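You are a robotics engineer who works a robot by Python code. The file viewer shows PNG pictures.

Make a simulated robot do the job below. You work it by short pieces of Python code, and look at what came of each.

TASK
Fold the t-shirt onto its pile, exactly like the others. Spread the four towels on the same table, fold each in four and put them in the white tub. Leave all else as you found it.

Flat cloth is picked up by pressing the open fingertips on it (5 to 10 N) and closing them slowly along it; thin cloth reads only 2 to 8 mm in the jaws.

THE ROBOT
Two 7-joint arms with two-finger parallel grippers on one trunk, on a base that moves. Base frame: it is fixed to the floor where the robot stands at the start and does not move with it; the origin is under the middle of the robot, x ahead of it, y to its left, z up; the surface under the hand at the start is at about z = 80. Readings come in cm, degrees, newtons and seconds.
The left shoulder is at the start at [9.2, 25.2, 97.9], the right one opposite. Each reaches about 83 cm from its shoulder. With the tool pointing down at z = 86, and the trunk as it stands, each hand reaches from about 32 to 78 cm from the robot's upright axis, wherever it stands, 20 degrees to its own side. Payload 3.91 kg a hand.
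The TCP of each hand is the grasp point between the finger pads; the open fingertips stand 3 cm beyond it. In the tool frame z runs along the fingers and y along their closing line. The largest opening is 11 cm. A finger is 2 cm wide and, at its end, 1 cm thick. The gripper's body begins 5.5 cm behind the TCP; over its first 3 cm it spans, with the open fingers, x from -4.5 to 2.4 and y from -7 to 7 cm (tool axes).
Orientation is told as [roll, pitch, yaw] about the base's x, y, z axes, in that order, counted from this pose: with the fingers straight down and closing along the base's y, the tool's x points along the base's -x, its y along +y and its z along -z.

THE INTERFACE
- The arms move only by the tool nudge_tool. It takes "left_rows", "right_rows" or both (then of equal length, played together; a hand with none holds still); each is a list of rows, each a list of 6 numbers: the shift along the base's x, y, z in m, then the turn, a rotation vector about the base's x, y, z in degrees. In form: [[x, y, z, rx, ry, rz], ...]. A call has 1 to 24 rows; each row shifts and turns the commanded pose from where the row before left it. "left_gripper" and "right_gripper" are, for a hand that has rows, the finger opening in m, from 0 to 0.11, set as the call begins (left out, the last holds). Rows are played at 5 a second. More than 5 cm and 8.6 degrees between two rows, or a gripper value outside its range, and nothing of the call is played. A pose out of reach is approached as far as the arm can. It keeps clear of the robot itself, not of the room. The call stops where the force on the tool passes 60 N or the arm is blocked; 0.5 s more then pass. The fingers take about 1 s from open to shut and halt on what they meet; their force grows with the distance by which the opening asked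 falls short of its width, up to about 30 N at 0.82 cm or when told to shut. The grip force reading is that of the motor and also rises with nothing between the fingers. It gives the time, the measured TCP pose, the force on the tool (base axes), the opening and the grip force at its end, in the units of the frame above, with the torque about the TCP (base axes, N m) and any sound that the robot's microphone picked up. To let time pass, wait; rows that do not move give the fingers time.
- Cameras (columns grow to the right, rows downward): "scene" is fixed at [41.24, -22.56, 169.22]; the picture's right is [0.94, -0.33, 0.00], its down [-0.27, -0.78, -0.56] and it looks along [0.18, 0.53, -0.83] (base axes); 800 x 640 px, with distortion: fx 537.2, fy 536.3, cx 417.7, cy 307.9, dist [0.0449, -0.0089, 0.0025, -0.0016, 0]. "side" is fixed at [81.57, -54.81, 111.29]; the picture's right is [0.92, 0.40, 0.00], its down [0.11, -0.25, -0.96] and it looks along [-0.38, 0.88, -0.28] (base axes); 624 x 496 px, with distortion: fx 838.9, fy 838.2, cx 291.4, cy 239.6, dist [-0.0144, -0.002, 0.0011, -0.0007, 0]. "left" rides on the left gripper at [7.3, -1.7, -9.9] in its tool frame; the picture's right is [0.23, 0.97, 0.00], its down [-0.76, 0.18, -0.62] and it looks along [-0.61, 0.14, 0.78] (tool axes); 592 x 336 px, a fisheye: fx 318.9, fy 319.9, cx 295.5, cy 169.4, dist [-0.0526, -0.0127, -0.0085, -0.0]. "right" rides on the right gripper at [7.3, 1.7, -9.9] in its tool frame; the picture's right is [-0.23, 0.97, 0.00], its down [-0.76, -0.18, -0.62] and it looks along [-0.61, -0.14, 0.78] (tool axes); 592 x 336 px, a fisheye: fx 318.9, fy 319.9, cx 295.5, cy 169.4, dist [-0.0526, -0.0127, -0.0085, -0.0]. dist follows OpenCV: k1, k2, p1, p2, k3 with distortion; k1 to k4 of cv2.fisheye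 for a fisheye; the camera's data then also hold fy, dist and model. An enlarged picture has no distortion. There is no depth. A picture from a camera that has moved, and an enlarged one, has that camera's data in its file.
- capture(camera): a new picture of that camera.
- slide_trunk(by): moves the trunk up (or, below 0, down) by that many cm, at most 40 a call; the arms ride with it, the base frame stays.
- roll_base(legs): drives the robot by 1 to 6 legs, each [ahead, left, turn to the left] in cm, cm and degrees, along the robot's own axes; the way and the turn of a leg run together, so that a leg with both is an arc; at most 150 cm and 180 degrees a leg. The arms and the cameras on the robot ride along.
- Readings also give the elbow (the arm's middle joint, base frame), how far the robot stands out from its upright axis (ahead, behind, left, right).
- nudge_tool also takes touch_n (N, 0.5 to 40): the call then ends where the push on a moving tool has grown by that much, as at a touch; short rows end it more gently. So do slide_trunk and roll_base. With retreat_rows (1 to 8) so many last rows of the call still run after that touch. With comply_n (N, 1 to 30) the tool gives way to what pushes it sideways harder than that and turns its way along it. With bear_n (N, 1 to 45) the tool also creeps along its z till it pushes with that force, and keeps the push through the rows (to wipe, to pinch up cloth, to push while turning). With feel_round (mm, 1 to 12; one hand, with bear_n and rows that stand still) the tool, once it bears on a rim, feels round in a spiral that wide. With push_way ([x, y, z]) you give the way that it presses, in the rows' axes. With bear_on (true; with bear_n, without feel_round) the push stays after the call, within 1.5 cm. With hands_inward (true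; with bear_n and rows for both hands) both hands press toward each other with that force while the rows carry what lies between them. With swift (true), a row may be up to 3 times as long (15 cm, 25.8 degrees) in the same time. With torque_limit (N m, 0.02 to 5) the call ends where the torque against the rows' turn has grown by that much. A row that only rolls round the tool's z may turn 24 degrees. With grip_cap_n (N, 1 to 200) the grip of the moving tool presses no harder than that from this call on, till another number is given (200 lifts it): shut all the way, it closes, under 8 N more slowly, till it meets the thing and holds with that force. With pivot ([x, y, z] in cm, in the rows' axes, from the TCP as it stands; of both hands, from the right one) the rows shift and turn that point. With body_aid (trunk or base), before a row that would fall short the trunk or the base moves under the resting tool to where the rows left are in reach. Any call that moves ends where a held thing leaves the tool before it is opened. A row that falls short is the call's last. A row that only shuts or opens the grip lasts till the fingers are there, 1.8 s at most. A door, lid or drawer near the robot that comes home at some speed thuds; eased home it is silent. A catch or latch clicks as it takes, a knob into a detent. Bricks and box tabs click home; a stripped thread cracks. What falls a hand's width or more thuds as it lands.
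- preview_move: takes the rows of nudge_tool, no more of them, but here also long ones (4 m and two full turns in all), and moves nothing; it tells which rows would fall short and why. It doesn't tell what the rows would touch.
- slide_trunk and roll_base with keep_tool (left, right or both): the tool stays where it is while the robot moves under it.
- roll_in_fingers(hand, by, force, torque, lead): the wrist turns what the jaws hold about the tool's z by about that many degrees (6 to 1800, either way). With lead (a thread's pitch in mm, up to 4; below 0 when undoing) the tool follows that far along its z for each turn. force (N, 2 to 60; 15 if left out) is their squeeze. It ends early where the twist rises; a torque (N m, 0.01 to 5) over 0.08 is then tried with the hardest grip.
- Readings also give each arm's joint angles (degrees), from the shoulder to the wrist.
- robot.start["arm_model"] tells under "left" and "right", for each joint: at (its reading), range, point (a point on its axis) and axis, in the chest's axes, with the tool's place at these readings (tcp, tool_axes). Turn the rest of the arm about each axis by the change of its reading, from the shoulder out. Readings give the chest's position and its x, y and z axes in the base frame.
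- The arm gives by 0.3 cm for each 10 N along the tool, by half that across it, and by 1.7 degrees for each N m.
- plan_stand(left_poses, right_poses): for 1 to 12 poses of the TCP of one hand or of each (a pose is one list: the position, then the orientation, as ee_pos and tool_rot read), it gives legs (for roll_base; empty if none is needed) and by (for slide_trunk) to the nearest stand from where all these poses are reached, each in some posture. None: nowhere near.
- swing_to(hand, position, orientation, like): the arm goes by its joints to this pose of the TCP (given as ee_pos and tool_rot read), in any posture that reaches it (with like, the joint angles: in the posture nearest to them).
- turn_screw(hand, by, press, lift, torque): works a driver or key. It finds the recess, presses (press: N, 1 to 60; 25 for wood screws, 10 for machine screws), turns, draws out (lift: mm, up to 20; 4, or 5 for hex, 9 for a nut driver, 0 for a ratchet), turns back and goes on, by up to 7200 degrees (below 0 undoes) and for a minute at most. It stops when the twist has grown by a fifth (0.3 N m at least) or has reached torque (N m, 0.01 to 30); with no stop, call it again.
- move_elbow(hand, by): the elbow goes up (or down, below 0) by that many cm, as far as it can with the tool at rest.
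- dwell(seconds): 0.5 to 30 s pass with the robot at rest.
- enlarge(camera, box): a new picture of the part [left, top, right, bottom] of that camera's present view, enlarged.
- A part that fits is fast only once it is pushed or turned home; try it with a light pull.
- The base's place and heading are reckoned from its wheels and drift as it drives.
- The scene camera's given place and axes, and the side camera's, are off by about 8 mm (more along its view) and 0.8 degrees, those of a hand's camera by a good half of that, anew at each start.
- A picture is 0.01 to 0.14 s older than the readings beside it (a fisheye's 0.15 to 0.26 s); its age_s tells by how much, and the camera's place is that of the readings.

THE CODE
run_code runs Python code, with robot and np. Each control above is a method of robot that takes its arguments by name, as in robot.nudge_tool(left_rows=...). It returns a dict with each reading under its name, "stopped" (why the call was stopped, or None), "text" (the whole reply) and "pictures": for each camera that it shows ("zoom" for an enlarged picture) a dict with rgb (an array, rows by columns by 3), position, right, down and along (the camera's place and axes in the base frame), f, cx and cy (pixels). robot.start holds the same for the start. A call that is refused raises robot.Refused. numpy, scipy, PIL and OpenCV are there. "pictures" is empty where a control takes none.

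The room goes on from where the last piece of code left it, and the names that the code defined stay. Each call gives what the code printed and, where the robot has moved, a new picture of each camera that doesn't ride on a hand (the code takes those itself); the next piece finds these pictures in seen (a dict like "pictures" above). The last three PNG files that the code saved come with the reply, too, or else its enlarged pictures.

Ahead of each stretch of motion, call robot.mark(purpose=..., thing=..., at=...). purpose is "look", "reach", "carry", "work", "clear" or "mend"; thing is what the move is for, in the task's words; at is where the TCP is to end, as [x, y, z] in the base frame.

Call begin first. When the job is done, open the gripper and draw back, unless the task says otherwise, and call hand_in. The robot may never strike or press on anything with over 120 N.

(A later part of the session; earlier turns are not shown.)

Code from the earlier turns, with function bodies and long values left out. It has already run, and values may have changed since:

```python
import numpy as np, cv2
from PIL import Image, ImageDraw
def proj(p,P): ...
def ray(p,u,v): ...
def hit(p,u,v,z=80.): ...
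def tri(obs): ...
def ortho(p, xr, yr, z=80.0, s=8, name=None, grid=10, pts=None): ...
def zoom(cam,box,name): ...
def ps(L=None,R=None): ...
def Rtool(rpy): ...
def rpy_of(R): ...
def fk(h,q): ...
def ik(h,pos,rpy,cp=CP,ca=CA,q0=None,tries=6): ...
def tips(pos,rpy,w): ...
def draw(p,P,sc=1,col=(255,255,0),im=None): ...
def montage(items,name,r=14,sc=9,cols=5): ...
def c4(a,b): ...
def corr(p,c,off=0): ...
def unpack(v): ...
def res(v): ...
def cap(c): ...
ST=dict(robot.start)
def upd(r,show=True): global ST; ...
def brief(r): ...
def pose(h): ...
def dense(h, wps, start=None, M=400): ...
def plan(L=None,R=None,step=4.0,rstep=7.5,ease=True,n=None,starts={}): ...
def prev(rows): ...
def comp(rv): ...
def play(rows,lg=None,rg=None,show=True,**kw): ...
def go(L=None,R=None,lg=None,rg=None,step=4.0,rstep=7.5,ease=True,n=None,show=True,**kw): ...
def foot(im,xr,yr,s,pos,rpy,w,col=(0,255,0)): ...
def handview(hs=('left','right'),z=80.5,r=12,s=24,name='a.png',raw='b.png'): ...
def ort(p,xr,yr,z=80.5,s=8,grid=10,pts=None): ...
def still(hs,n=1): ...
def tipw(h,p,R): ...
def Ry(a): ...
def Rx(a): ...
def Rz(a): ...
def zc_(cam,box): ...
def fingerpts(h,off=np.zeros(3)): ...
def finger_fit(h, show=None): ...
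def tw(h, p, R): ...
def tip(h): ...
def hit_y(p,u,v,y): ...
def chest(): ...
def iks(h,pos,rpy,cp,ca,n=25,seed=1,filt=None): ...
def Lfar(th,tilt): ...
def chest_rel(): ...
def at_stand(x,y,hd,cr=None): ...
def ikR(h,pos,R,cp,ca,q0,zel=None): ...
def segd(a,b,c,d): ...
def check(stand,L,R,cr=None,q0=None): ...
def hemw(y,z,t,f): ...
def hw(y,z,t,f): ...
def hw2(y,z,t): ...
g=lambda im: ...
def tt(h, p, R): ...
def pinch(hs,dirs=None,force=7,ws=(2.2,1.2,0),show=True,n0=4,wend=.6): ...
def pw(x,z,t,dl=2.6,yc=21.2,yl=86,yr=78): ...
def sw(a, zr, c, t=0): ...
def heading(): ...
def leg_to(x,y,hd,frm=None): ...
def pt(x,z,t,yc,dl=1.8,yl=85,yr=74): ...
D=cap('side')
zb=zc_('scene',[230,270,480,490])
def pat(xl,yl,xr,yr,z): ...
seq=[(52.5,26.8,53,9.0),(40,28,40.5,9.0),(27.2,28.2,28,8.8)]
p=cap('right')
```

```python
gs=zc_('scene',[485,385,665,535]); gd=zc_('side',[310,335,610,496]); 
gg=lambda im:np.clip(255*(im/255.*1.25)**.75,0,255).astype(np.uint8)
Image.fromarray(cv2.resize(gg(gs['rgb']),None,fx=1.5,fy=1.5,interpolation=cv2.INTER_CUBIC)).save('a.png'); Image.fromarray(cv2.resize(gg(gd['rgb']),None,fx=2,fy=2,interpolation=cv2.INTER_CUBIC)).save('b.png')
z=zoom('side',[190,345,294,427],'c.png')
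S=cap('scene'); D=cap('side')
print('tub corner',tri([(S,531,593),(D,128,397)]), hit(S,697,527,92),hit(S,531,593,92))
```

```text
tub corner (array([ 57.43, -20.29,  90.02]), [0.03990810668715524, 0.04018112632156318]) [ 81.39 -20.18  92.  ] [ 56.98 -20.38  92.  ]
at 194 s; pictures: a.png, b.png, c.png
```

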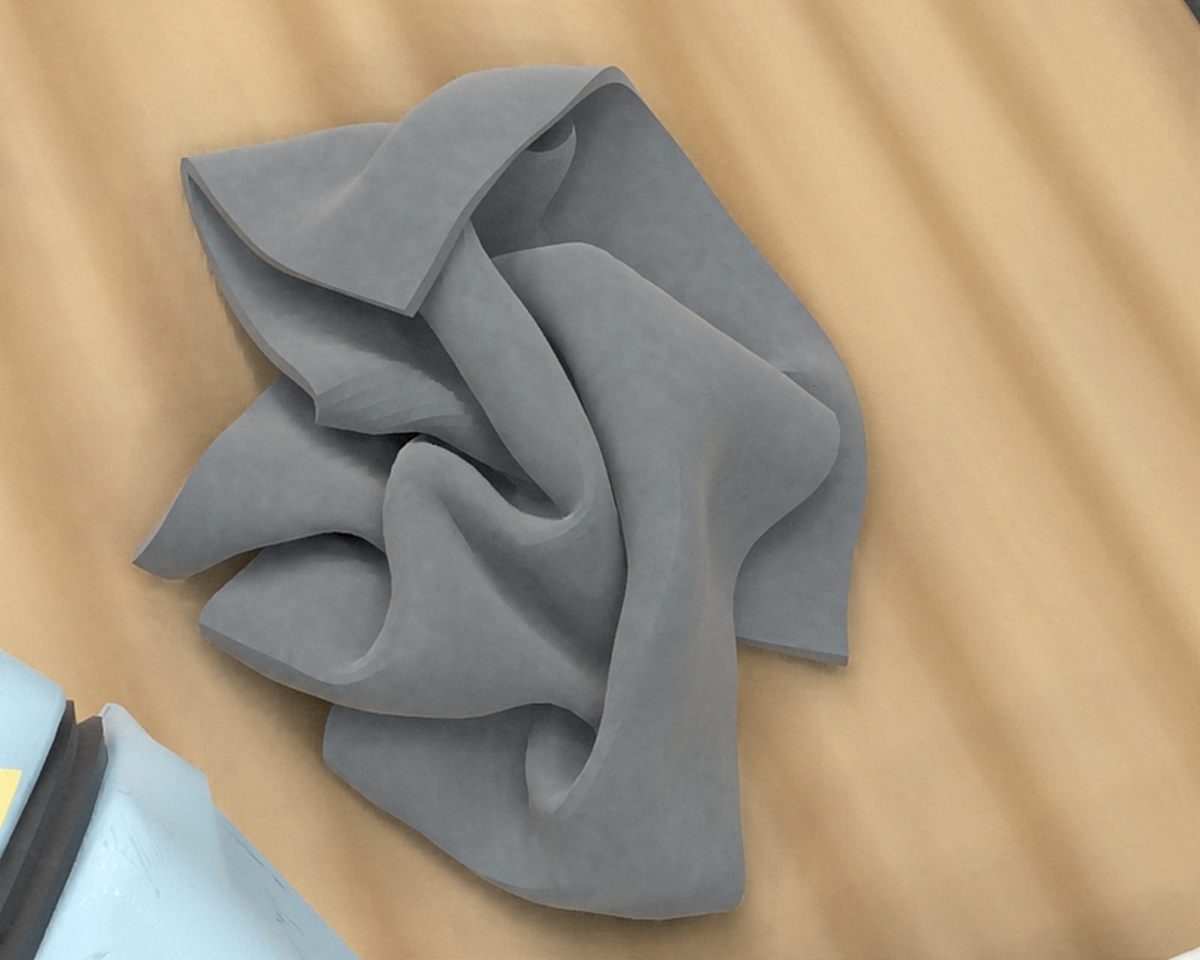

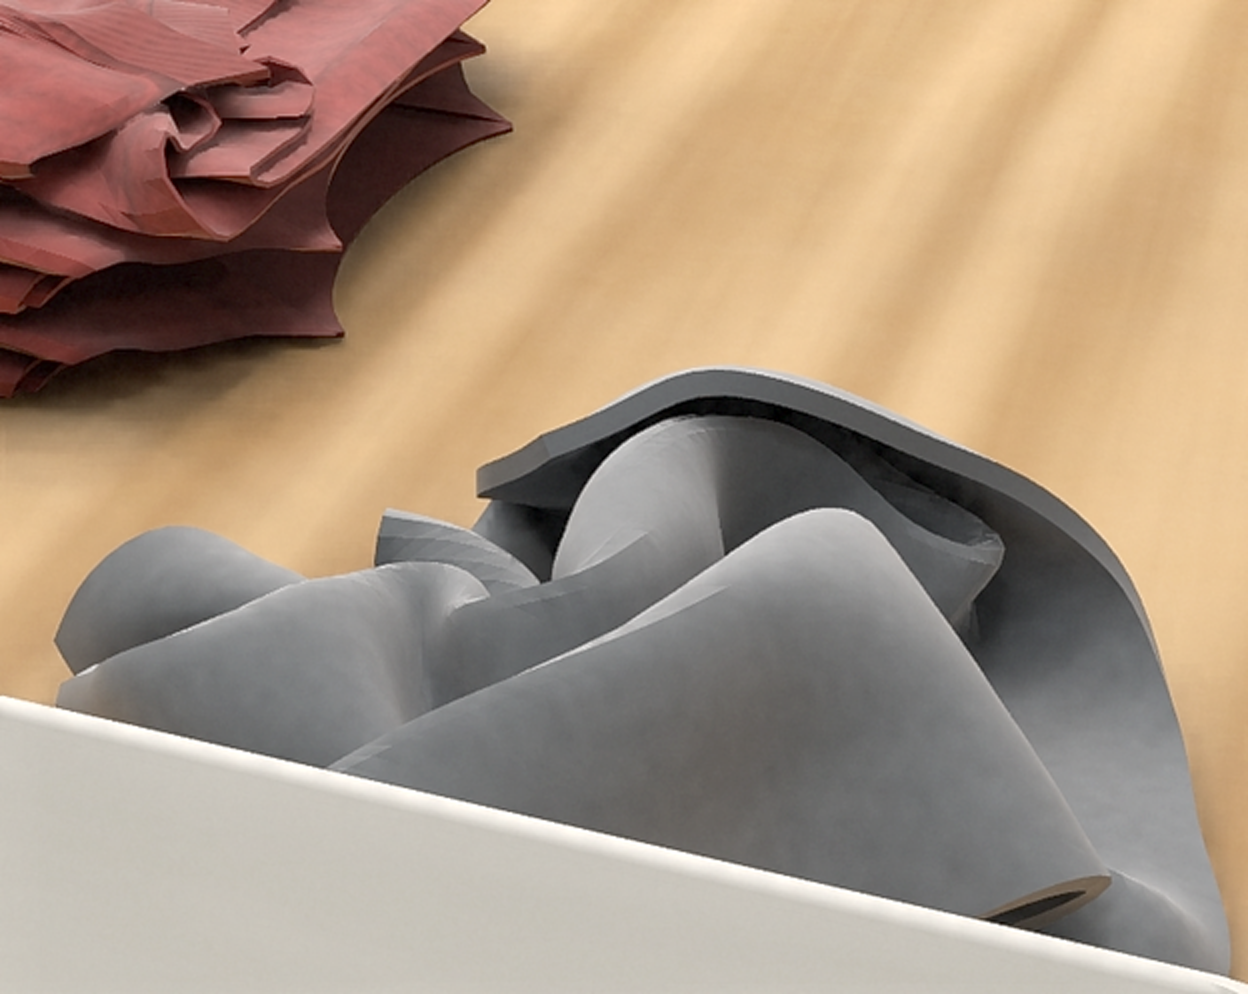

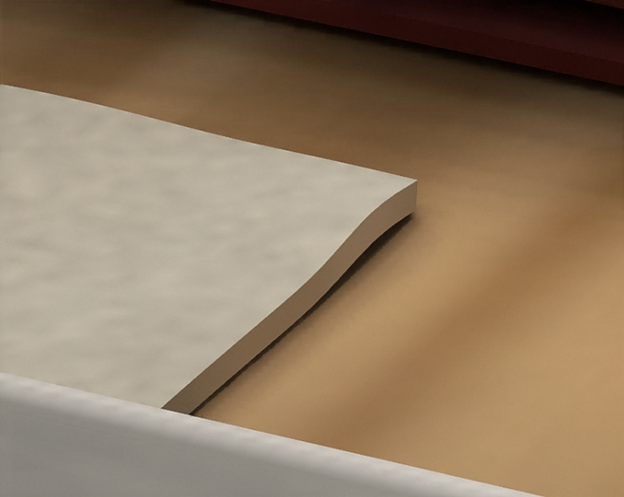

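```python
s15=lambda u,v:((u+.5)/1.5-.5,(v+.5)/1.5-.5); s2=lambda u,v:((u+.5)/2-.5,(v+.5)/2-.5)
im=cv2.resize(gg(gd['rgb']),None,fx=2,fy=2,interpolation=cv2.INTER_CUBIC)
for k,uv in enumerate([(408,308),(470,212),(540,125),(610,72),(270,262),(183,160),(318,400)]):
    zs_=np.arange(80,89.1,1.); Q=np.array([hit(gs,*s15(*uv),zz) for zz in zs_]); u,v,_=proj(gd,Q)
    for a,b,zz in zip(u,v,zs_): cv2.putText(im,f'{zz-80:.0f}',(int(a*2)-3,int(b*2)+4),0,.4,[(255,0,0),(0,200,0),(0,0,255),(255,255,0),(255,0,255),(0,255,255),(255,128,0)][k],1)
Image.fromarray(im).save('a.png')
print('C',hit(gs,*s15(847,657),80.5),hit(gs,*s15(850,560),80.5),hit(gs,*s15(866,450),80.5),hit(gs,*s15(738,637),80.5))
```

```text
C [ 78.36 -10.74  80.5 ] [79.66 -8.62 80.5 ] [81.49 -6.23 80.5 ] [76.01 -9.43 80.5 ]
at 194 s; pictures: a.png
```

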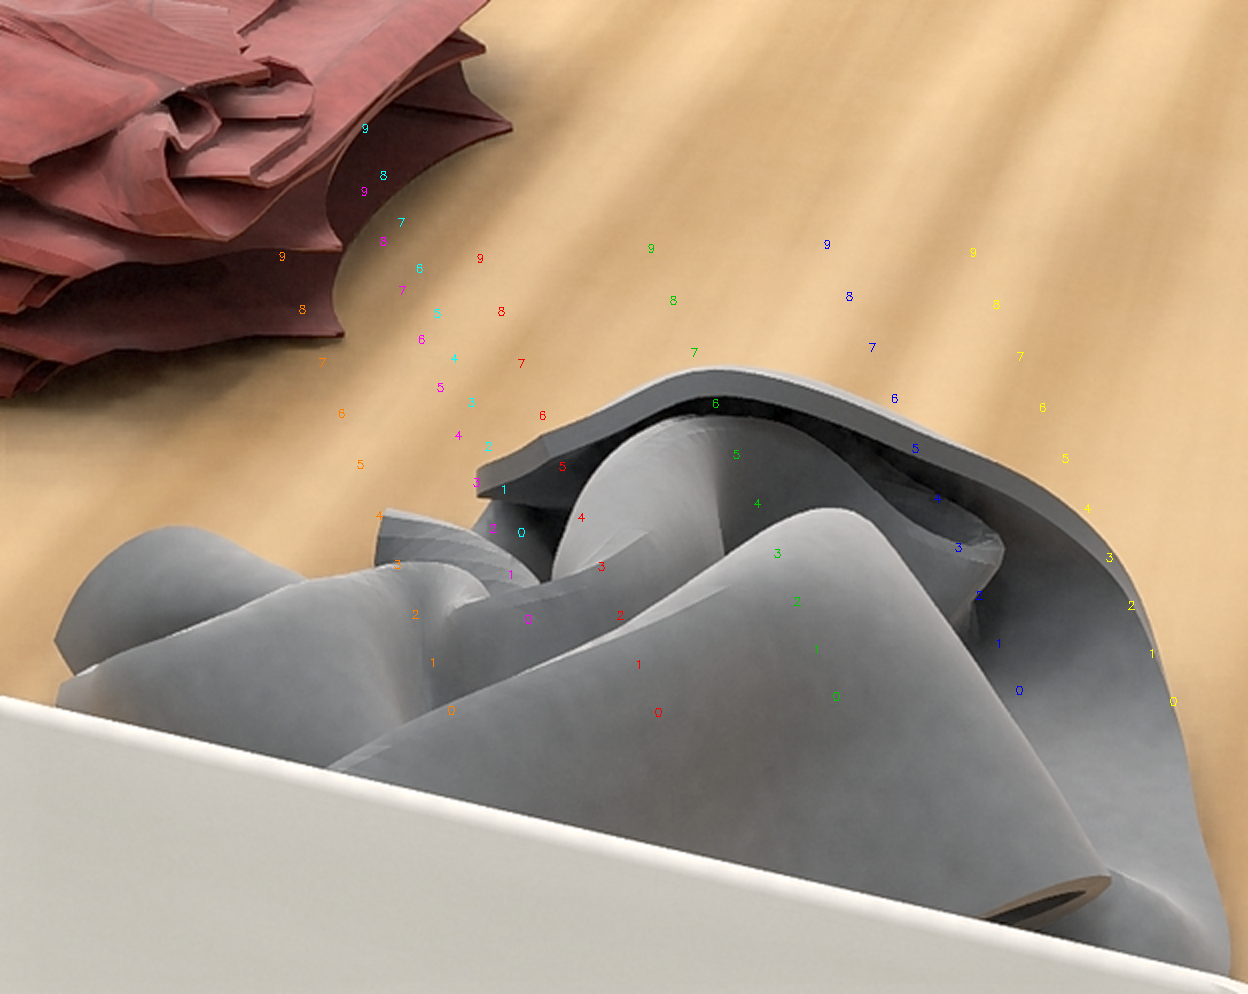

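```python
A=hit(gs,*s15(408,308),85.4); print('A',A,hit(gs,*s15(470,212),86.5),hit(gs,*s15(270,262),83.2),hit(gs,*s15(318,400),84),hit(gs,*s15(480,300),85.2))
robot.mark(purpose='reach',thing='grey towel (first corner)',at=[68,-2,87])
r=robot.roll_base(legs=[leg_to(6.0,-3.2,8)]); upd(r); print(r['robot x, y, heading'])
rows=plan(L=[([55,18,103],[0,-5,0]),([66.5,-2.0,94],[0,-12,0])],R=[([48,-22,106],[0,0,-45]),([62,-28,104],[0,-5,-110])],step=4); r=prev(rows)
if 'every row' in r['text']:
    play(rows,lg=4.5,rg=3.5); P=handview(z=84,r=14,s=20)
```

```text
A [70.21 -0.3  85.4 ] [72.41  1.18 86.5 ] [68.13  2.56 83.2 ] [67.5  -1.38 84.  ] [72.09 -0.63 85.2 ]
t 195.5 stopped: None
  left [45.63, 34.23, 101.65] [-0.1, 0.1, -6.5] F [0.1, -0.1, 0.1] w 5.02 g 0.0 el [22.52, 53.1, 112.9]
  right [37.56, -7.37, 103.69] [-0.1, 0.1, -15.8] F [0.3, 0.0, 0.5] w 4.98 g 0.0 el [47.29, -36.2, 117.6]
   stops so far: 1
[5.87, -3.24, 8.0]
preview: every row is in reach
t 199.0 stopped: None
  left [66.48, -1.98, 94.03] [-0.1, -12.0, 0.0] F [-0.2, -0.1, 0.0] w 4.52 g 0.1 el [42.8, 21.72, 111.88]
  right [61.99, -28.03, 104.01] [-0.1, -4.9, -110.0] F [0.2, 0.3, 0.2] w 3.49 g 0.0 el [41.58, -47.88, 115.81]
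   left joints allow a turn about the tool's z of: [220.0, -110.0] | right joints allow a turn about the tool's z of: [190.0, -150.0] | stops so far: 1
at 199 s; pictures: scene, side, a.png, b.png
```

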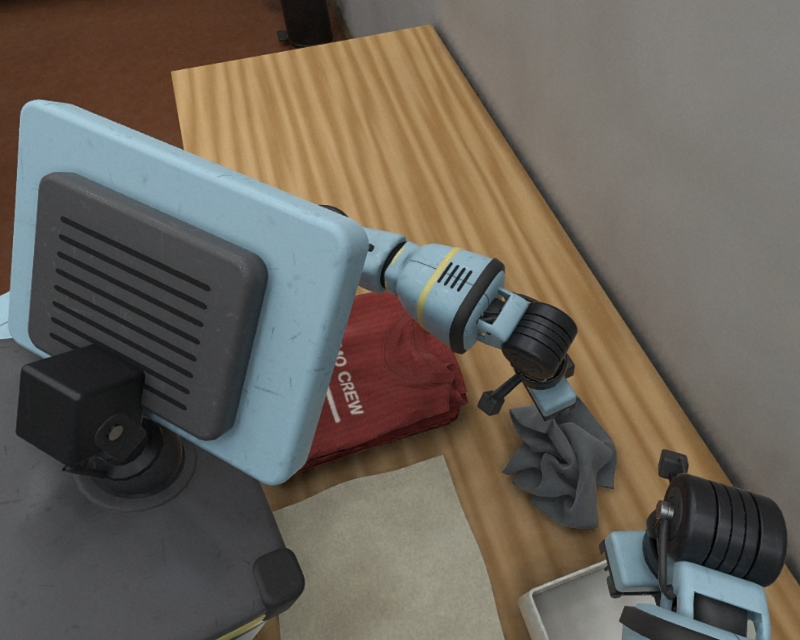

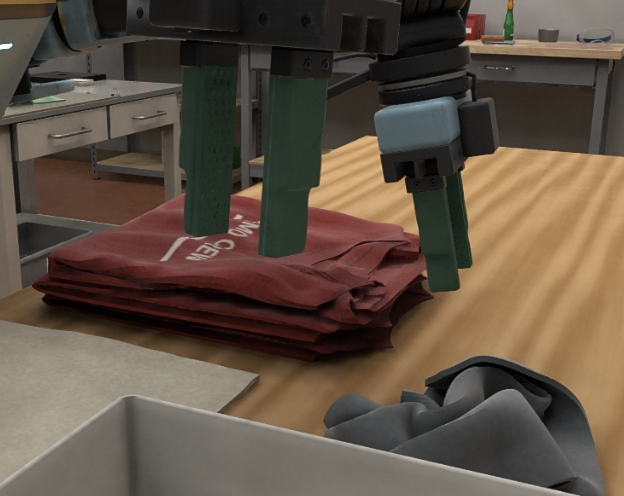

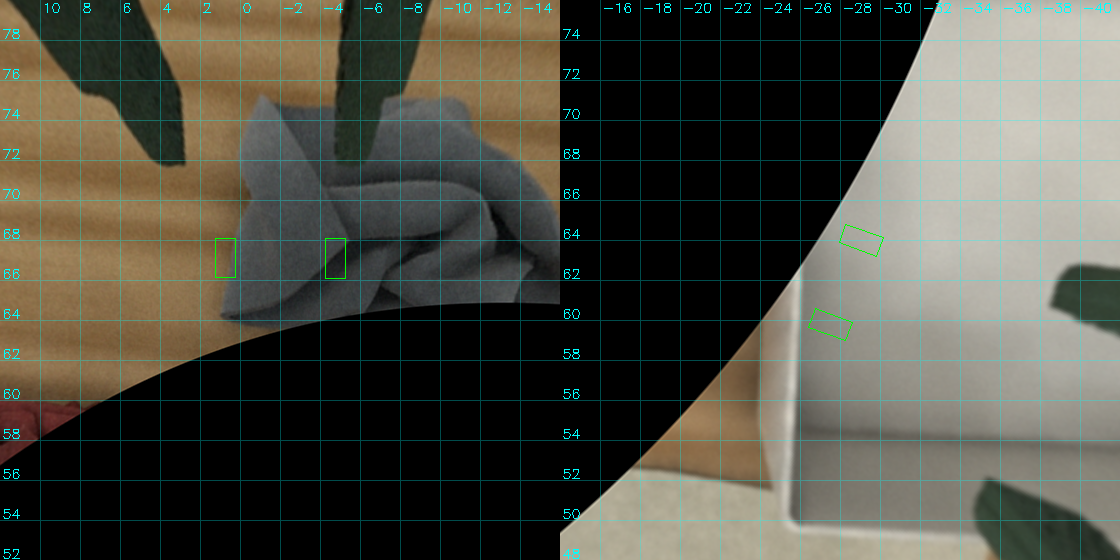

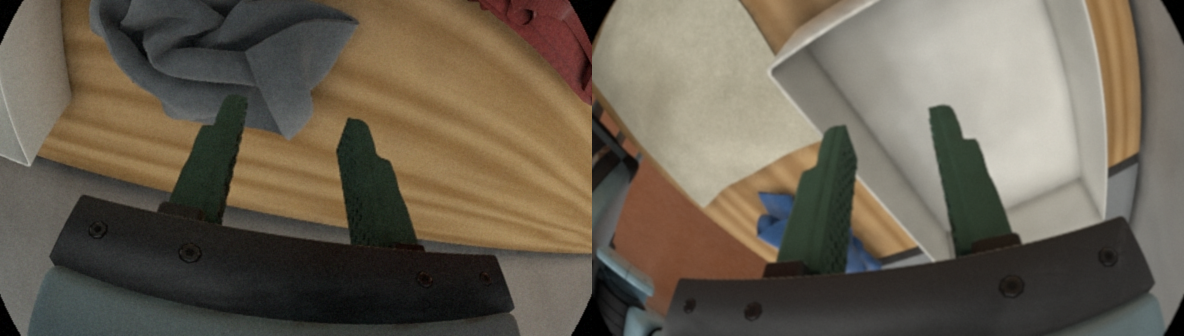

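```python
p=P['left']; montage([('A',p,245,52),('gL',p,359,21)],'a.png',r=22,sc=9,cols=2)
At=hit(p,245,52,85.4); print(At,A-At, hit(p,359,21,80.9), finger_fit('left'))
```

```text
[67.22 -5.26 85.4 ] [2.99 4.96 0.  ] [65.27  1.77 80.9 ] [2.83 3.48 1.03]
at 199 s; pictures: a.png
```

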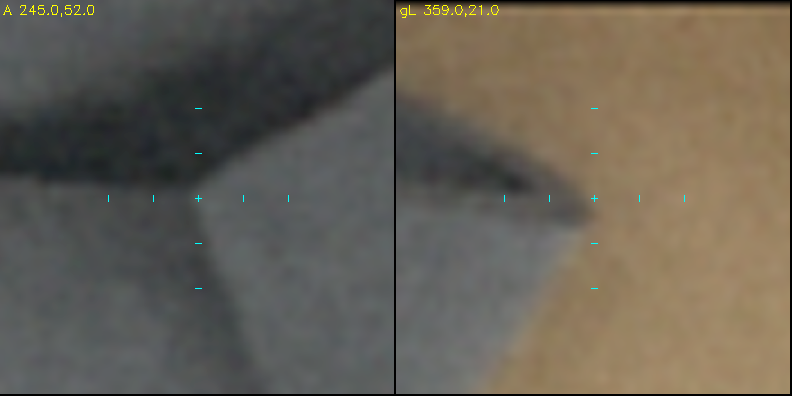

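```python
OFF={'left':np.array([2.8,4.9,0.2]),'right':np.array([2.2,4.7,-0.3])}
Ra=Rtool([0,-12,0])
rows=plan(L=[tt('left',[66.6,-4.0,87.5],Ra),tt('left',[66.6,-4.0,83.5],Ra)],step=2); r=prev(rows)
if 'every row' in r['text']:
    play(rows,lg=3.8); z1=zoom('side',[340,290,560,465],'a.png'); p1=cap('left')
    for w in(2.7,1.6,0):
        w0=ST['left_grip_width']; r=play({'left':np.array([[0,(w0-max(w,.6))/200*.6,0,0,0,0]]+([[0]*6]*2 if w==0 else []))},lg=w,show=False); print(r['left_grip_width'],r['left_gripper_force'],r['left_ft_force'])
    z=zoom('side',[340,290,560,465],'c.png'); Image.fromarray(np.hstack([g(p1['rgb']),g(cap('left')['rgb'])])).save('b.png')
```

```text
preview: every row is in reach
t 200.7 stopped: None
  left [65.95, -3.97, 86.19] [-0.2, -12.0, -0.1] F [0.1, -0.6, 0.2] w 3.83 g 0.0 el [43.0, 20.21, 108.0]
  right [61.98, -28.03, 104.02] [-0.1, -4.9, -109.9] F [0.5, -0.3, -0.1] w 3.49 g 0.0 el [41.58, -47.88, 115.81]
   left joints allow a turn about the tool's z of: [230.0, -110.0] | stops so far: 1
2.52 0.1 [0.1, -0.8, 0.1]
1.51 0.0 [0.1, -0.4, 0.2]
0.26 30.2 [0.1, -0.4, 0.5]
at 203 s; pictures: scene, side, a.png, c.png, b.png
```

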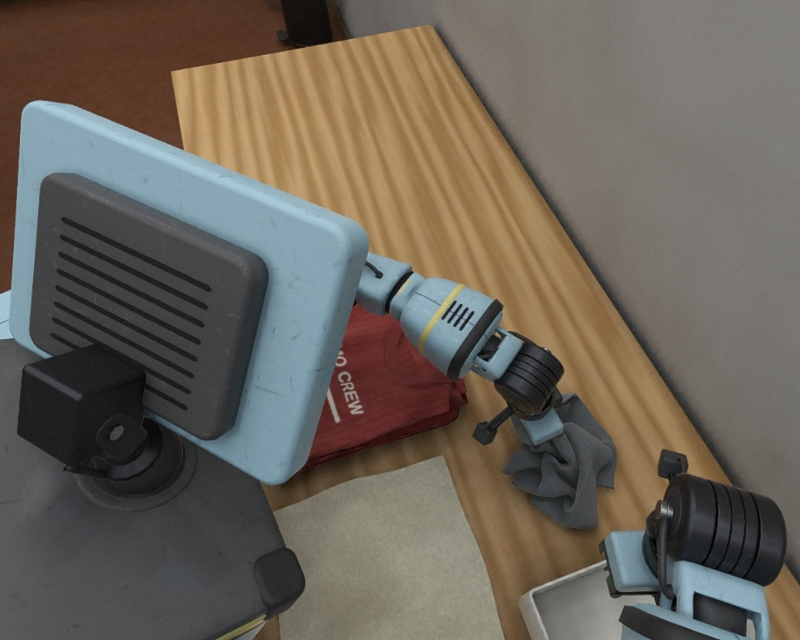

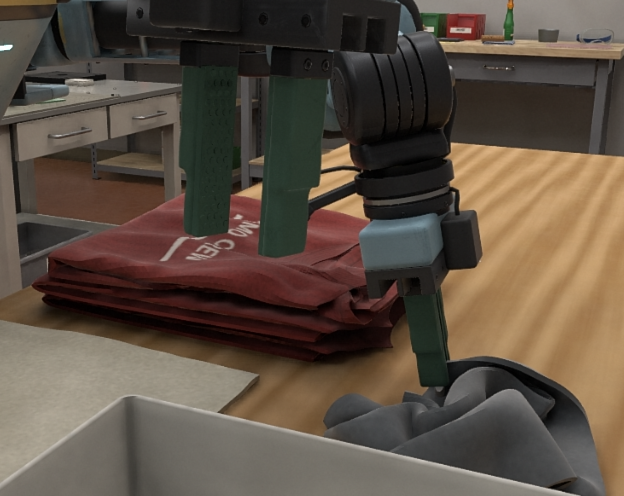

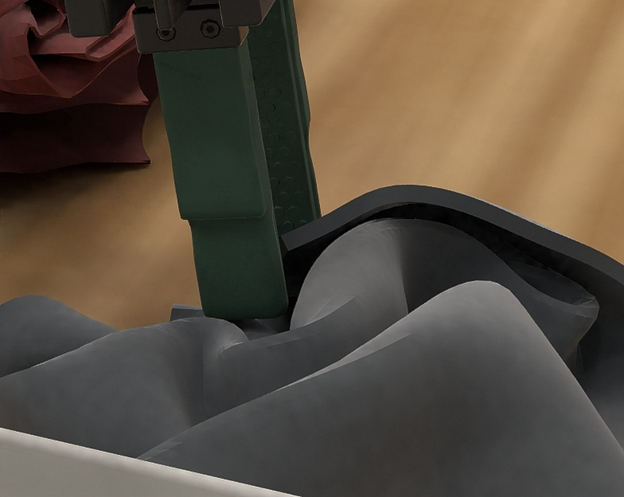

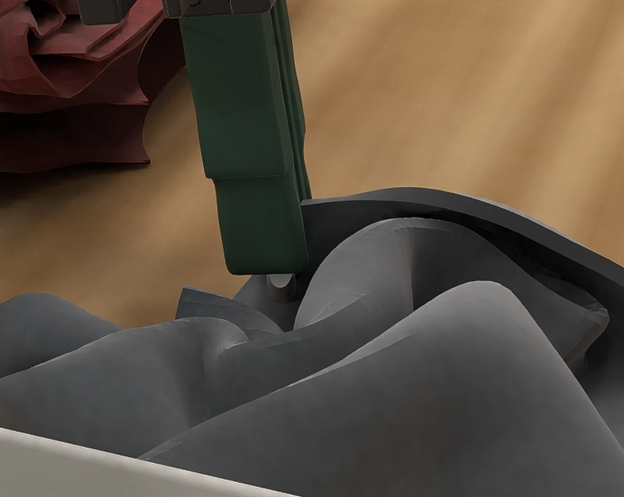

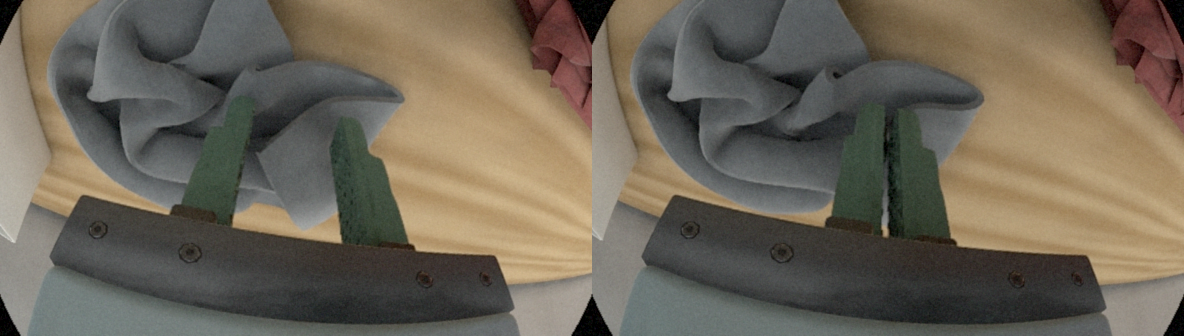

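```python
robot.mark(purpose='work',thing='grey towel: open its edge',at=[69,6,94])
rows=plan(L=[tt('left',[67,-1.5,88],Ry(-12)@Rtool([0,0,-15])),tt('left',[69,6,91],Ry(-10)@Rtool([0,0,-55]))],R=[([64,-27,103],[0,-5,-125]),([69,-23,101],[0,-8,-150])],step=2,rstep=7); r=prev(rows)
if 'every row' in r['text']:
    play(rows); z=zoom('side',[320,200,624,442],'c.png'); z=zoom('scene',[485,340,705,516],'a.png'); Image.fromarray(np.hstack([g(cap('left')['rgb']),g(cap('right')['rgb'])])).save('b.png')
```

```text
preview: every row is in reach
t 205.1 stopped: None
  left [68.43, 5.93, 93.7] [8.6, -5.6, -55.3] F [-0.2, -0.4, 0.1] w 0.24 g 30.1 el [42.51, 26.89, 111.7]
  right [69.0, -22.92, 101.01] [0.1, -8.5, -150.1] F [0.0, 0.3, -0.1] w 3.49 g 0.0 el [46.7, -39.6, 115.79]
   left joints allow a turn about the tool's z of: [160.0, -180.0] | right joints allow a turn about the tool's z of: [160.0, -180.0] | stops so far: 1
at 205 s; pictures: scene, side, c.png, a.png, b.png
```

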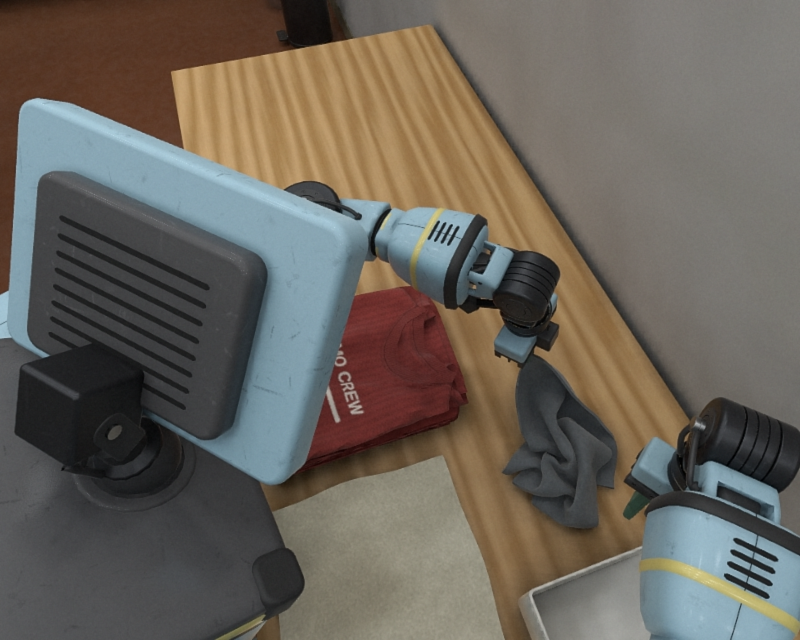

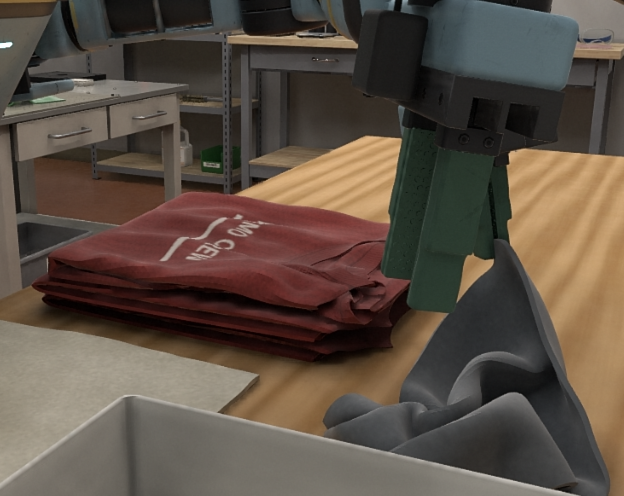

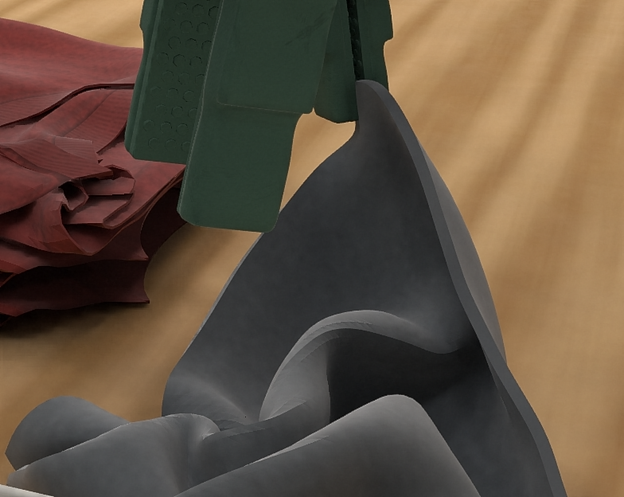

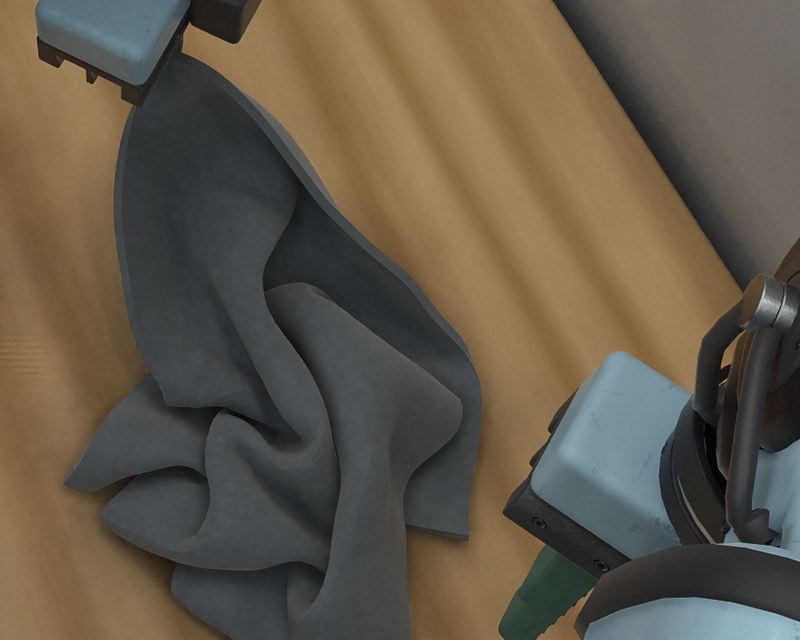

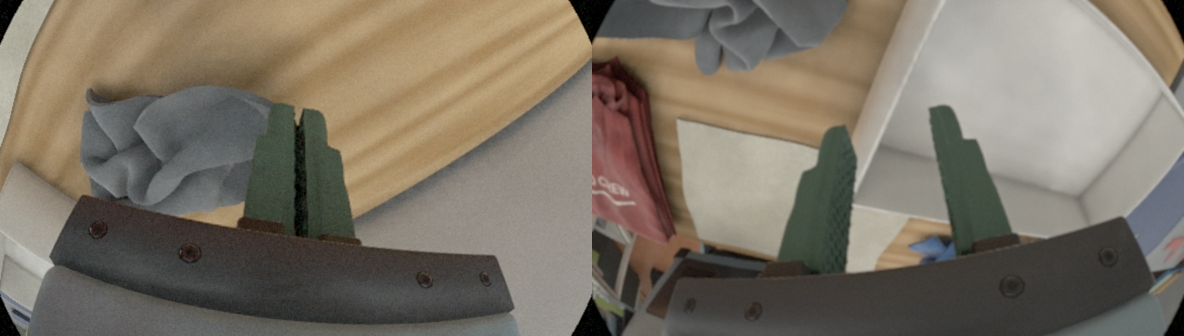

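```python
import inspect
def finger_fit(h,show=None,init=None):
    pos,R=pose(h); o0=np.array(OFF[h] if init is None else init,float); o0[2]=0; pos=pos+o0; w=ST[h+'_grip_width']; data=[]
    for cam in('scene','side'):
        p=cap(cam); u,v,ok=proj(p,pos+R[:,2]*1.0); Hh,Ww=p['rgb'].shape[:2]
        rad=(w/2+5)*p['f']/np.linalg.norm(pos-p['position']); rad=max(rad,Ww/12)
        box=[max(0,u-rad),max(0,v-rad*.8),min(Ww,u+rad),min(Hh,v+rad*.8)]
        if not(0<u<Ww and 0<v<Hh): continue
        q=zc_(cam,[int(b) for b in box]); im=cv2.GaussianBlur(q['rgb'],(0,0),1.5).astype(float)
        m=((im[...,1]>im[...,0]*1.12)&(im[...,1]>im[...,2]*1.08)&(im[...,1]>25)&(im[...,1]<130)).astype(np.float32)
        data.append((q,m))
    def sil(q,off,z0,z1,gx=0,gy=0):
        o=np.zeros(q['rgb'].shape[:2],np.uint8)
        for s in(-1,1):
            Pp=np.array([pos+off+R@np.array([x,s*y,zz]) for x in(-1-gx,1+gx) for y in(w/2-gy,w/2+1+gy) for zz in(z0,z1)])
            u,v,_=proj(q,Pp); cv2.fillConvexPoly(o,cv2.convexHull(np.round(np.c_[u,v]*8).astype(np.int32)),1,shift=3)
        return o
    def cost(off):
        c=0
        for q,m in data:
            a=sil(q,off,0.,3); b=sil(q,off,0.8,4.2,1,1)*(1-sil(q,off,-6,3))
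            c+=(-(a*m).sum()+(b*m).sum())/a.sum().clip(1)
        return c+.01*np.sum((off/[1,1,.3])**2)
    best=min(((cost(np.array([x,y,0.])),x,y) for x in np.arange(-2.5,2.6,.5) for y in np.arange(-2.5,2.6,.5)))
    from scipy.optimize import minimize
    x0=np.array([best[1],best[2],0.]); r=minimize(cost,x0,method='Nelder-Mead',options=dict(initial_simplex=np.vstack([x0,x0+np.eye(3)*.4]),xatol=.03,fatol=1e-3))
    if show:
        ims=[np.zeros((400,500,3),np.uint8)]*2
        for i,(q,m) in enumerate(data):
            im=q['rgb'].copy(); cs,_=cv2.findContours(sil(q,r.x,0,3),cv2.RETR_LIST,cv2.CHAIN_APPROX_NONE); cv2.drawContours(im,cs,-1,(255,255,0),1)
            ims[i]=cv2.resize(im,(500,400))
        return r.x+o0,np.hstack(ims)
    return r.x+o0
oR=finger_fit('right'); print(oR); OFF['right'][:2]=oR[:2]
robot.mark(purpose='reach',thing='grey towel (second corner)',at=[76,-13,83.5])
Rc_=Ry(-6)@Rtool([0,0,-177])
rows=plan(R=[tw('right',[77.5,-10,95],Ry(-7)@Rtool([0,0,-170])),tw('right',[78.4,-8.8,86],Rc_)],step=3); r=prev(rows)
if 'every row' in r['text']:
    play(rows,rg=2.8); P=handview(('right',),z=80.5,r=9,s=30)
```

```text
[ 3.86  5.02 -0.11]
preview: every row is in reach
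t 207.4 stopped: None
  left [68.47, 5.99, 93.71] [8.6, -5.6, -55.2] F [-0.2, -0.5, 0.1] w 0.24 g 29.6 el [42.51, 26.89, 111.7]
  right [74.2, -13.85, 89.28] [0.3, 6.2, -176.9] F [0.2, 0.2, 0.6] w 2.79 g 0.0 el [49.31, -34.5, 110.41]
   right joints allow a turn about the tool's z of: [130.0, -210.0] | stops so far: 1
at 207 s; pictures: scene, side, a.png, b.png
```

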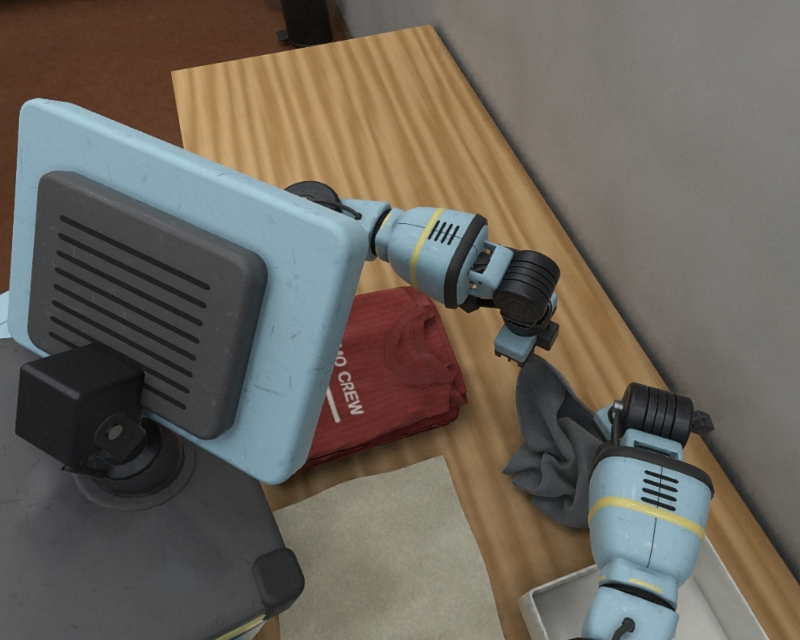

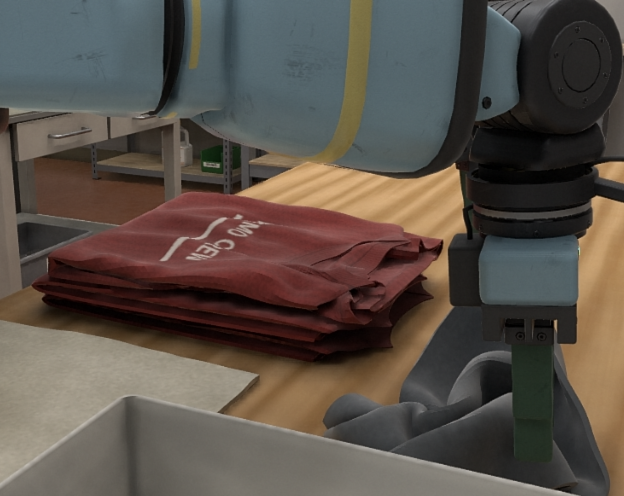

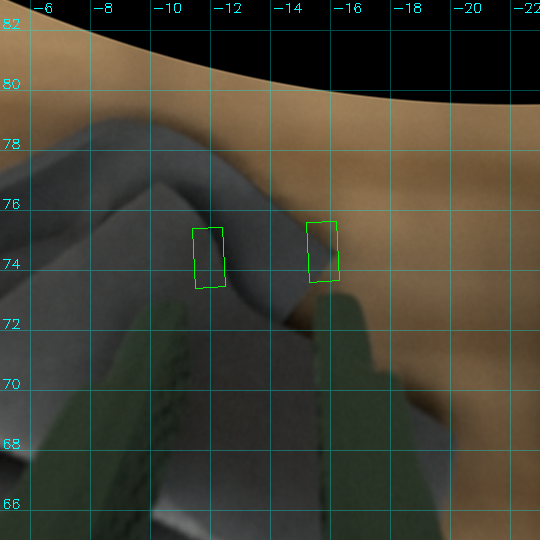

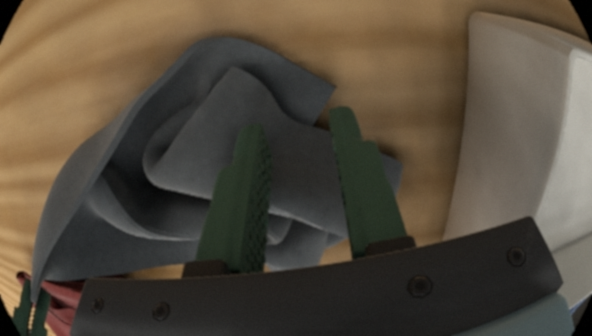

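```python
Rc_=Rtool([0,0,-218.5])
c=np.array([74.4,-16.2])+2.35*np.array([.62,.78])+.6*np.array([-.78,.62])
rows=plan(R=[tt('right',[c[0],c[1],84],Rtool([0,0,-208])),tt('right',[c[0],c[1],81.0],Rc_)],step=2,rstep=8); r=prev(rows)
if 'every row' in r['text']:
    play(rows); p1=cap('right')
    r=pinch(('right',),{'right':(.62,.78)},ws=(1.9,1.2,0),n0=4)
    Image.fromarray(np.hstack([g(p1['rgb']),g(cap('right')['rgb'])])).save('b.png')
```

```text
preview: every row is in reach
t 209.4 stopped: None
  left [68.47, 5.98, 93.76] [8.6, -5.6, -55.2] F [0.1, -0.5, 0.4] w 0.24 g 30.2 el [42.61, 26.89, 111.59]
  right [75.4, -14.0, 84.32] [0.1, 0.1, 141.6] F [0.1, 0.5, 0.0] w 2.79 g 0.1 el [50.01, -31.01, 107.67]
   right joints allow a turn about the tool's z of: [90.0, -250.0] | stops so far: 1
touch [('right', [75.39, -14.0, 83.71], 6.7)]
1.9 [('right', [75.63, -13.73, 83.71], 1.8, 7.6, 1.0)] 211.3
1.2 [('right', [75.82, -13.51, 83.73], 1.26, 7.8, 4.8)] 212.2
0 [('right', [75.98, -13.23, 83.72], 0.75, 8.0, 22.5)] 213.0
at 213 s; pictures: scene, side, b.png
```

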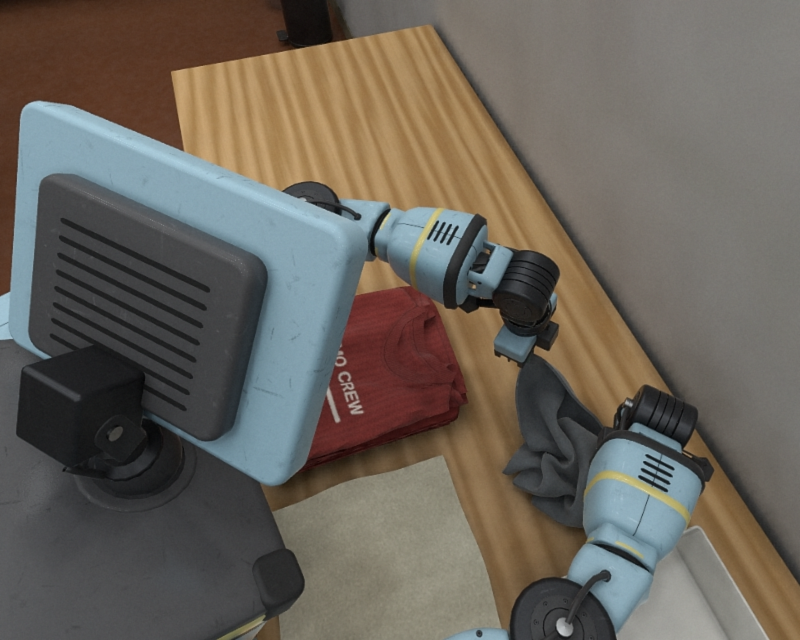

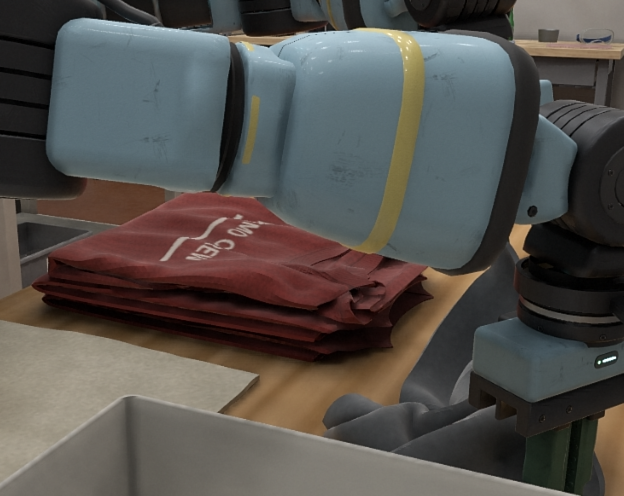

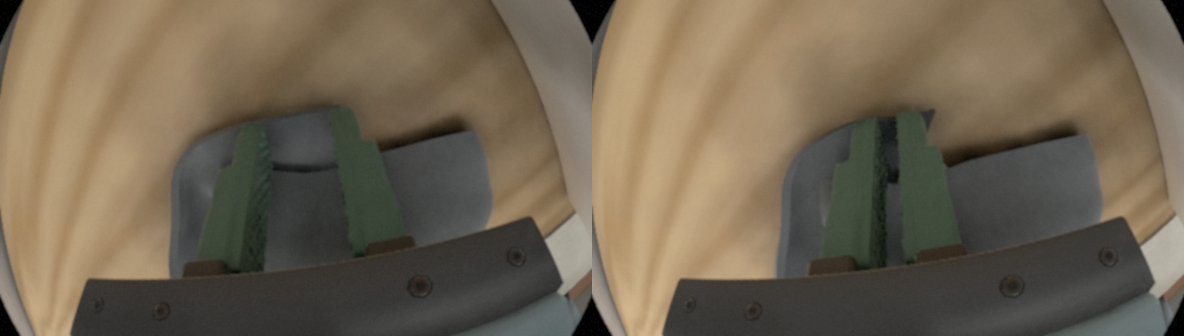

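```python
robot.mark(purpose='carry',thing='grey towel, to spread it on the free part of the table',at=[62,100,86])
rows=plan(L=[tt('left',[68,8,94],Ry(-12)@Rtool([0,0,-52])),tt('left',[66,8,103],Ry(-15)@Rtool([0,0,-50]))],R=[tt('right',[75,-13.5,88],Ry(-6)@Rtool([0,0,-205])),tt('right',[69,-16,103],Ry(-15)@Rtool([0,0,-180]))],step=2.5); r=prev(rows)
if 'every row' in r['text']:
    play(rows); Image.fromarray(np.hstack([g(cap('left')['rgb']),g(cap('right')['rgb'])])).save('b.png')
```

```text
preview: every row is in reach
t 215.6 stopped: None
  left [65.28, 8.06, 105.72] [11.4, -9.7, -51.3] F [0.0, -0.5, 0.1] w 0.24 g 30.4 el [40.2, 30.79, 118.3]
  right [68.21, -16.03, 105.86] [0.1, 14.9, 179.4] F [0.5, 0.1, -0.5] w 0.27 g 8.2 el [45.19, -40.4, 119.09]
   left joints allow a turn about the tool's z of: [170.0, -170.0] | right joints allow a turn about the tool's z of: [110.0, -230.0] | stops so far: 1
at 216 s; pictures: scene, side, b.png
```

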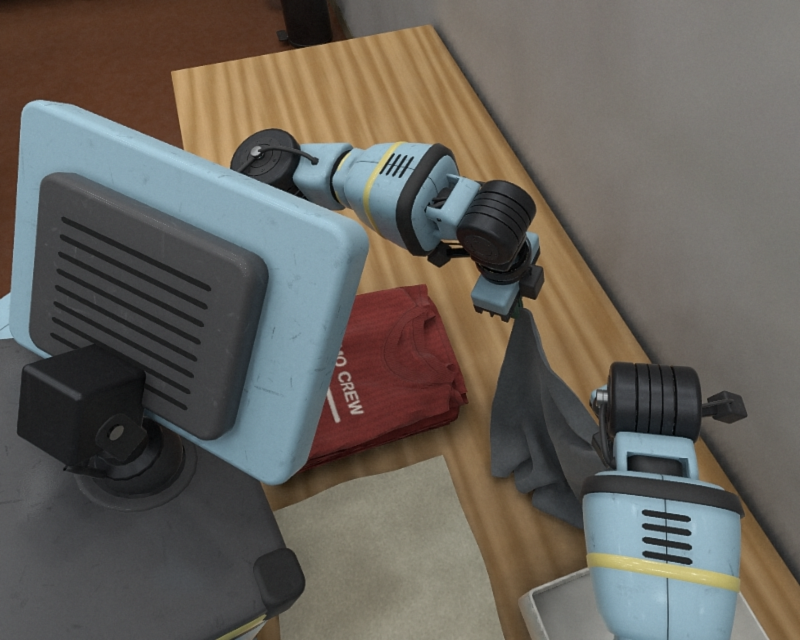

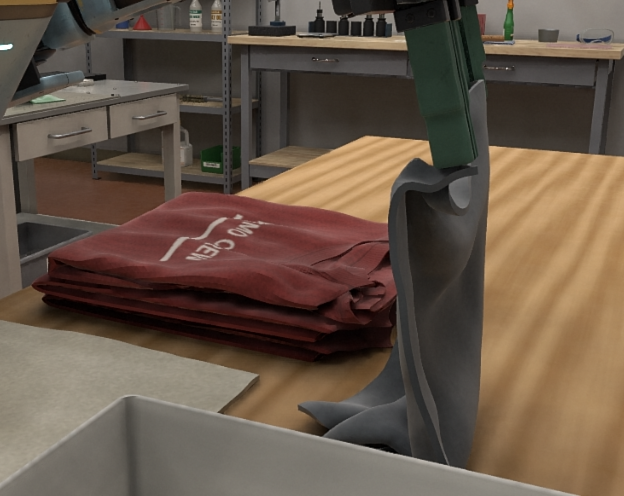

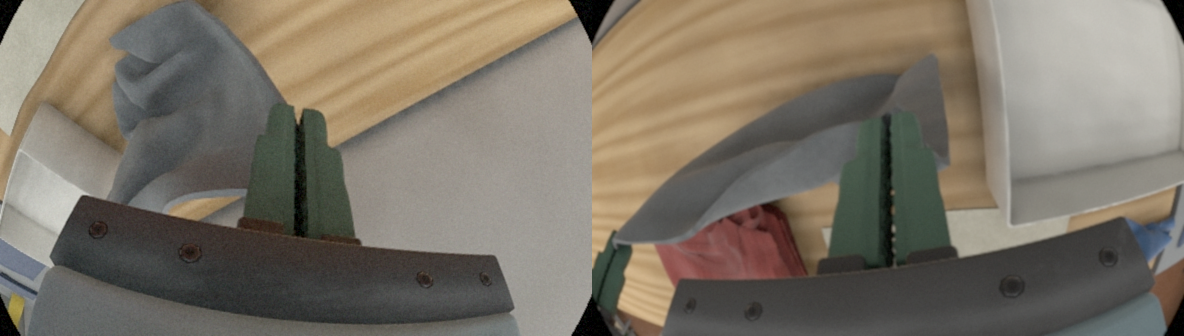

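```python
import inspect
print(OFF)
print({k:v for k,v in ST.items() if k not in ('text','pictures')})
from PIL import Image
p=cap('scene'); Image.fromarray(p['rgb']).save('a.png')
p=cap('side'); Image.fromarray(p['rgb']).save('b.png')
```

```text
{'left': array([2.8, 4.9, 0.2]), 'right': array([ 3.86,  5.02, -0.3 ])}
{'stopped': None, 'time': 215.6, 'left_ee_pos': [65.28, 8.06, 105.72], 'left_tool_rot': [11.4, -9.7, -51.3], 'left_ft_force': [0.0, -0.5, 0.1], 'left_ft_torque': [0.02, 0.04, 0.04], 'left_grip_width': 0.24, 'left_gripper_force': 30.4, 'left_joint angles': [140.6, 11.3, -89.9, 71.9, 94.9, -90.1, 2.5], 'left_elbow': [40.2, 30.79, 118.3], 'right_ee_pos': [68.21, -16.03, 105.86], 'right_tool_rot': [0.1, 14.9, 179.4], 'right_ft_force': [0.5, 0.1, -0.5], 'right_ft_torque': [-0.01, 0.05, 0.0], 'right_grip_width': 0.27, 'right_gripper_force': 8.2, 'right_joint angles': [146.6, 36.0, -98.4, 86.7, -83.1, 90.0, 58.5], 'right_elbow': [45.19, -40.4, 119.09], 'trunk travel left (down, up)': [-33.7, 17.7], 'robot x, y, heading': [5.88, -3.23, 8.0], 'stands out': [67.0, 31.0, 36.0, 50.0], 'chest position': [11.57, -2.39, 108.45], 'chest axes': [[0.8438, 0.1213, -0.5228], [-0.1422, 0.9898, 0.0], [0.5174, 0.0743, 0.8525]], 'arm_model': {'left': {'at': [19.05, 114.56, 36.36, 119.65, 118.7, -92.09, 41.99], 'range': [[-66.0, 170.0], [-23.0, 147.0], [-147.0, 147.0], [2.0, 144.0], [-164.0, 164.0], [-115.0, 115.0], [-172.0, 172.0]], 'point': [[2.0, 18.2, 0.0], [2.0, 25.2, 0.0], [0.65, 34.28, 3.92], [-0.76, 54.73, 15.39], [5.41, 50.21, 22.25], [17.44, 36.34, 32.22], [20.72, 36.32, 27.81]], 'axis': [[0.0, -1.0, 0.0], [0.9452, 0.0, 0.3265], [0.1357, -0.9095, -0.3928], [0.7995, 0.3347, -0.4987], [-0.5756, 0.6641, -0.4771], [-0.5343, -0.7472, -0.3953], [-0.5976, 0.0032, 0.8018]], 'slides':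 [False, False, False, False, False, False, False], 'tcp': [28.79, 36.27, 16.99], 'tool_axes': [[-0.8018, -0.0059, -0.5976], [-0.0028, 1.0, -0.0061], [0.5976, -0.0032, -0.8018]]}, 'right': {'at': [148.54, 5.12, -66.83, 85.06, -68.88, 115.4, -91.23], 'range': [[-66.0, 170.0], [-23.0, 147.0], [-147.0, 147.0], [2.0, 144.0], [-164.0, 164.0], [-115.0, 115.0], [-172.0, 172.0]], 'point': [[2.0, -18.2, 0.0], [2.0, -25.2, 0.0], [7.19, -26.09, 8.48], [18.42, -25.43, 29.1], [17.62, -17.04, 34.98], [12.47, 1.86, 42.24], [15.8, 1.84, 37.87]], 'axis': [[0.0, -1.0, 0.0], [0.853, 0.0, -0.5219], [0.5198, -0.0893, 0.8496], [-0.8025, -0.3919, 0.4499], [-0.2469, 0.9046, 0.3475], [-0.7958, 0.0154, -0.6054], [0.6054, -0.0031, -0.7959]], 'slides': [False, False, False, False, False, False, False], 'tcp': [23.97, 1.8, 27.12], 'tool_axes': [[-0.7959, -0.006, -0.6054], [-0.003, 1.0, -0.0061], [0.6054, -0.0031, -0.7959]]}}, "left joints allow a turn about the tool's z of": [170.0, -170.0], "right joints allow a turn about the tool's z of": [110.0, -230.0], 'left_mean force': [0.11, -0.43, 0.44], 'right_mean force': [-0.86, -1.93, 7.63], 'cut short': 'leg 1', 'stops so far': 1, 'stopped in leg 1': "the robot was blocked (the scanner: something stands in the base's way); the commanded pose is now the measured one", 'right hand out of reach, approached as far as the arm can': "row 7 (row 7: the arm would meet the robot's body; short by 2.9 cm and 0.0 degrees)"}
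at 218 s; pictures: a.png, b.png
```

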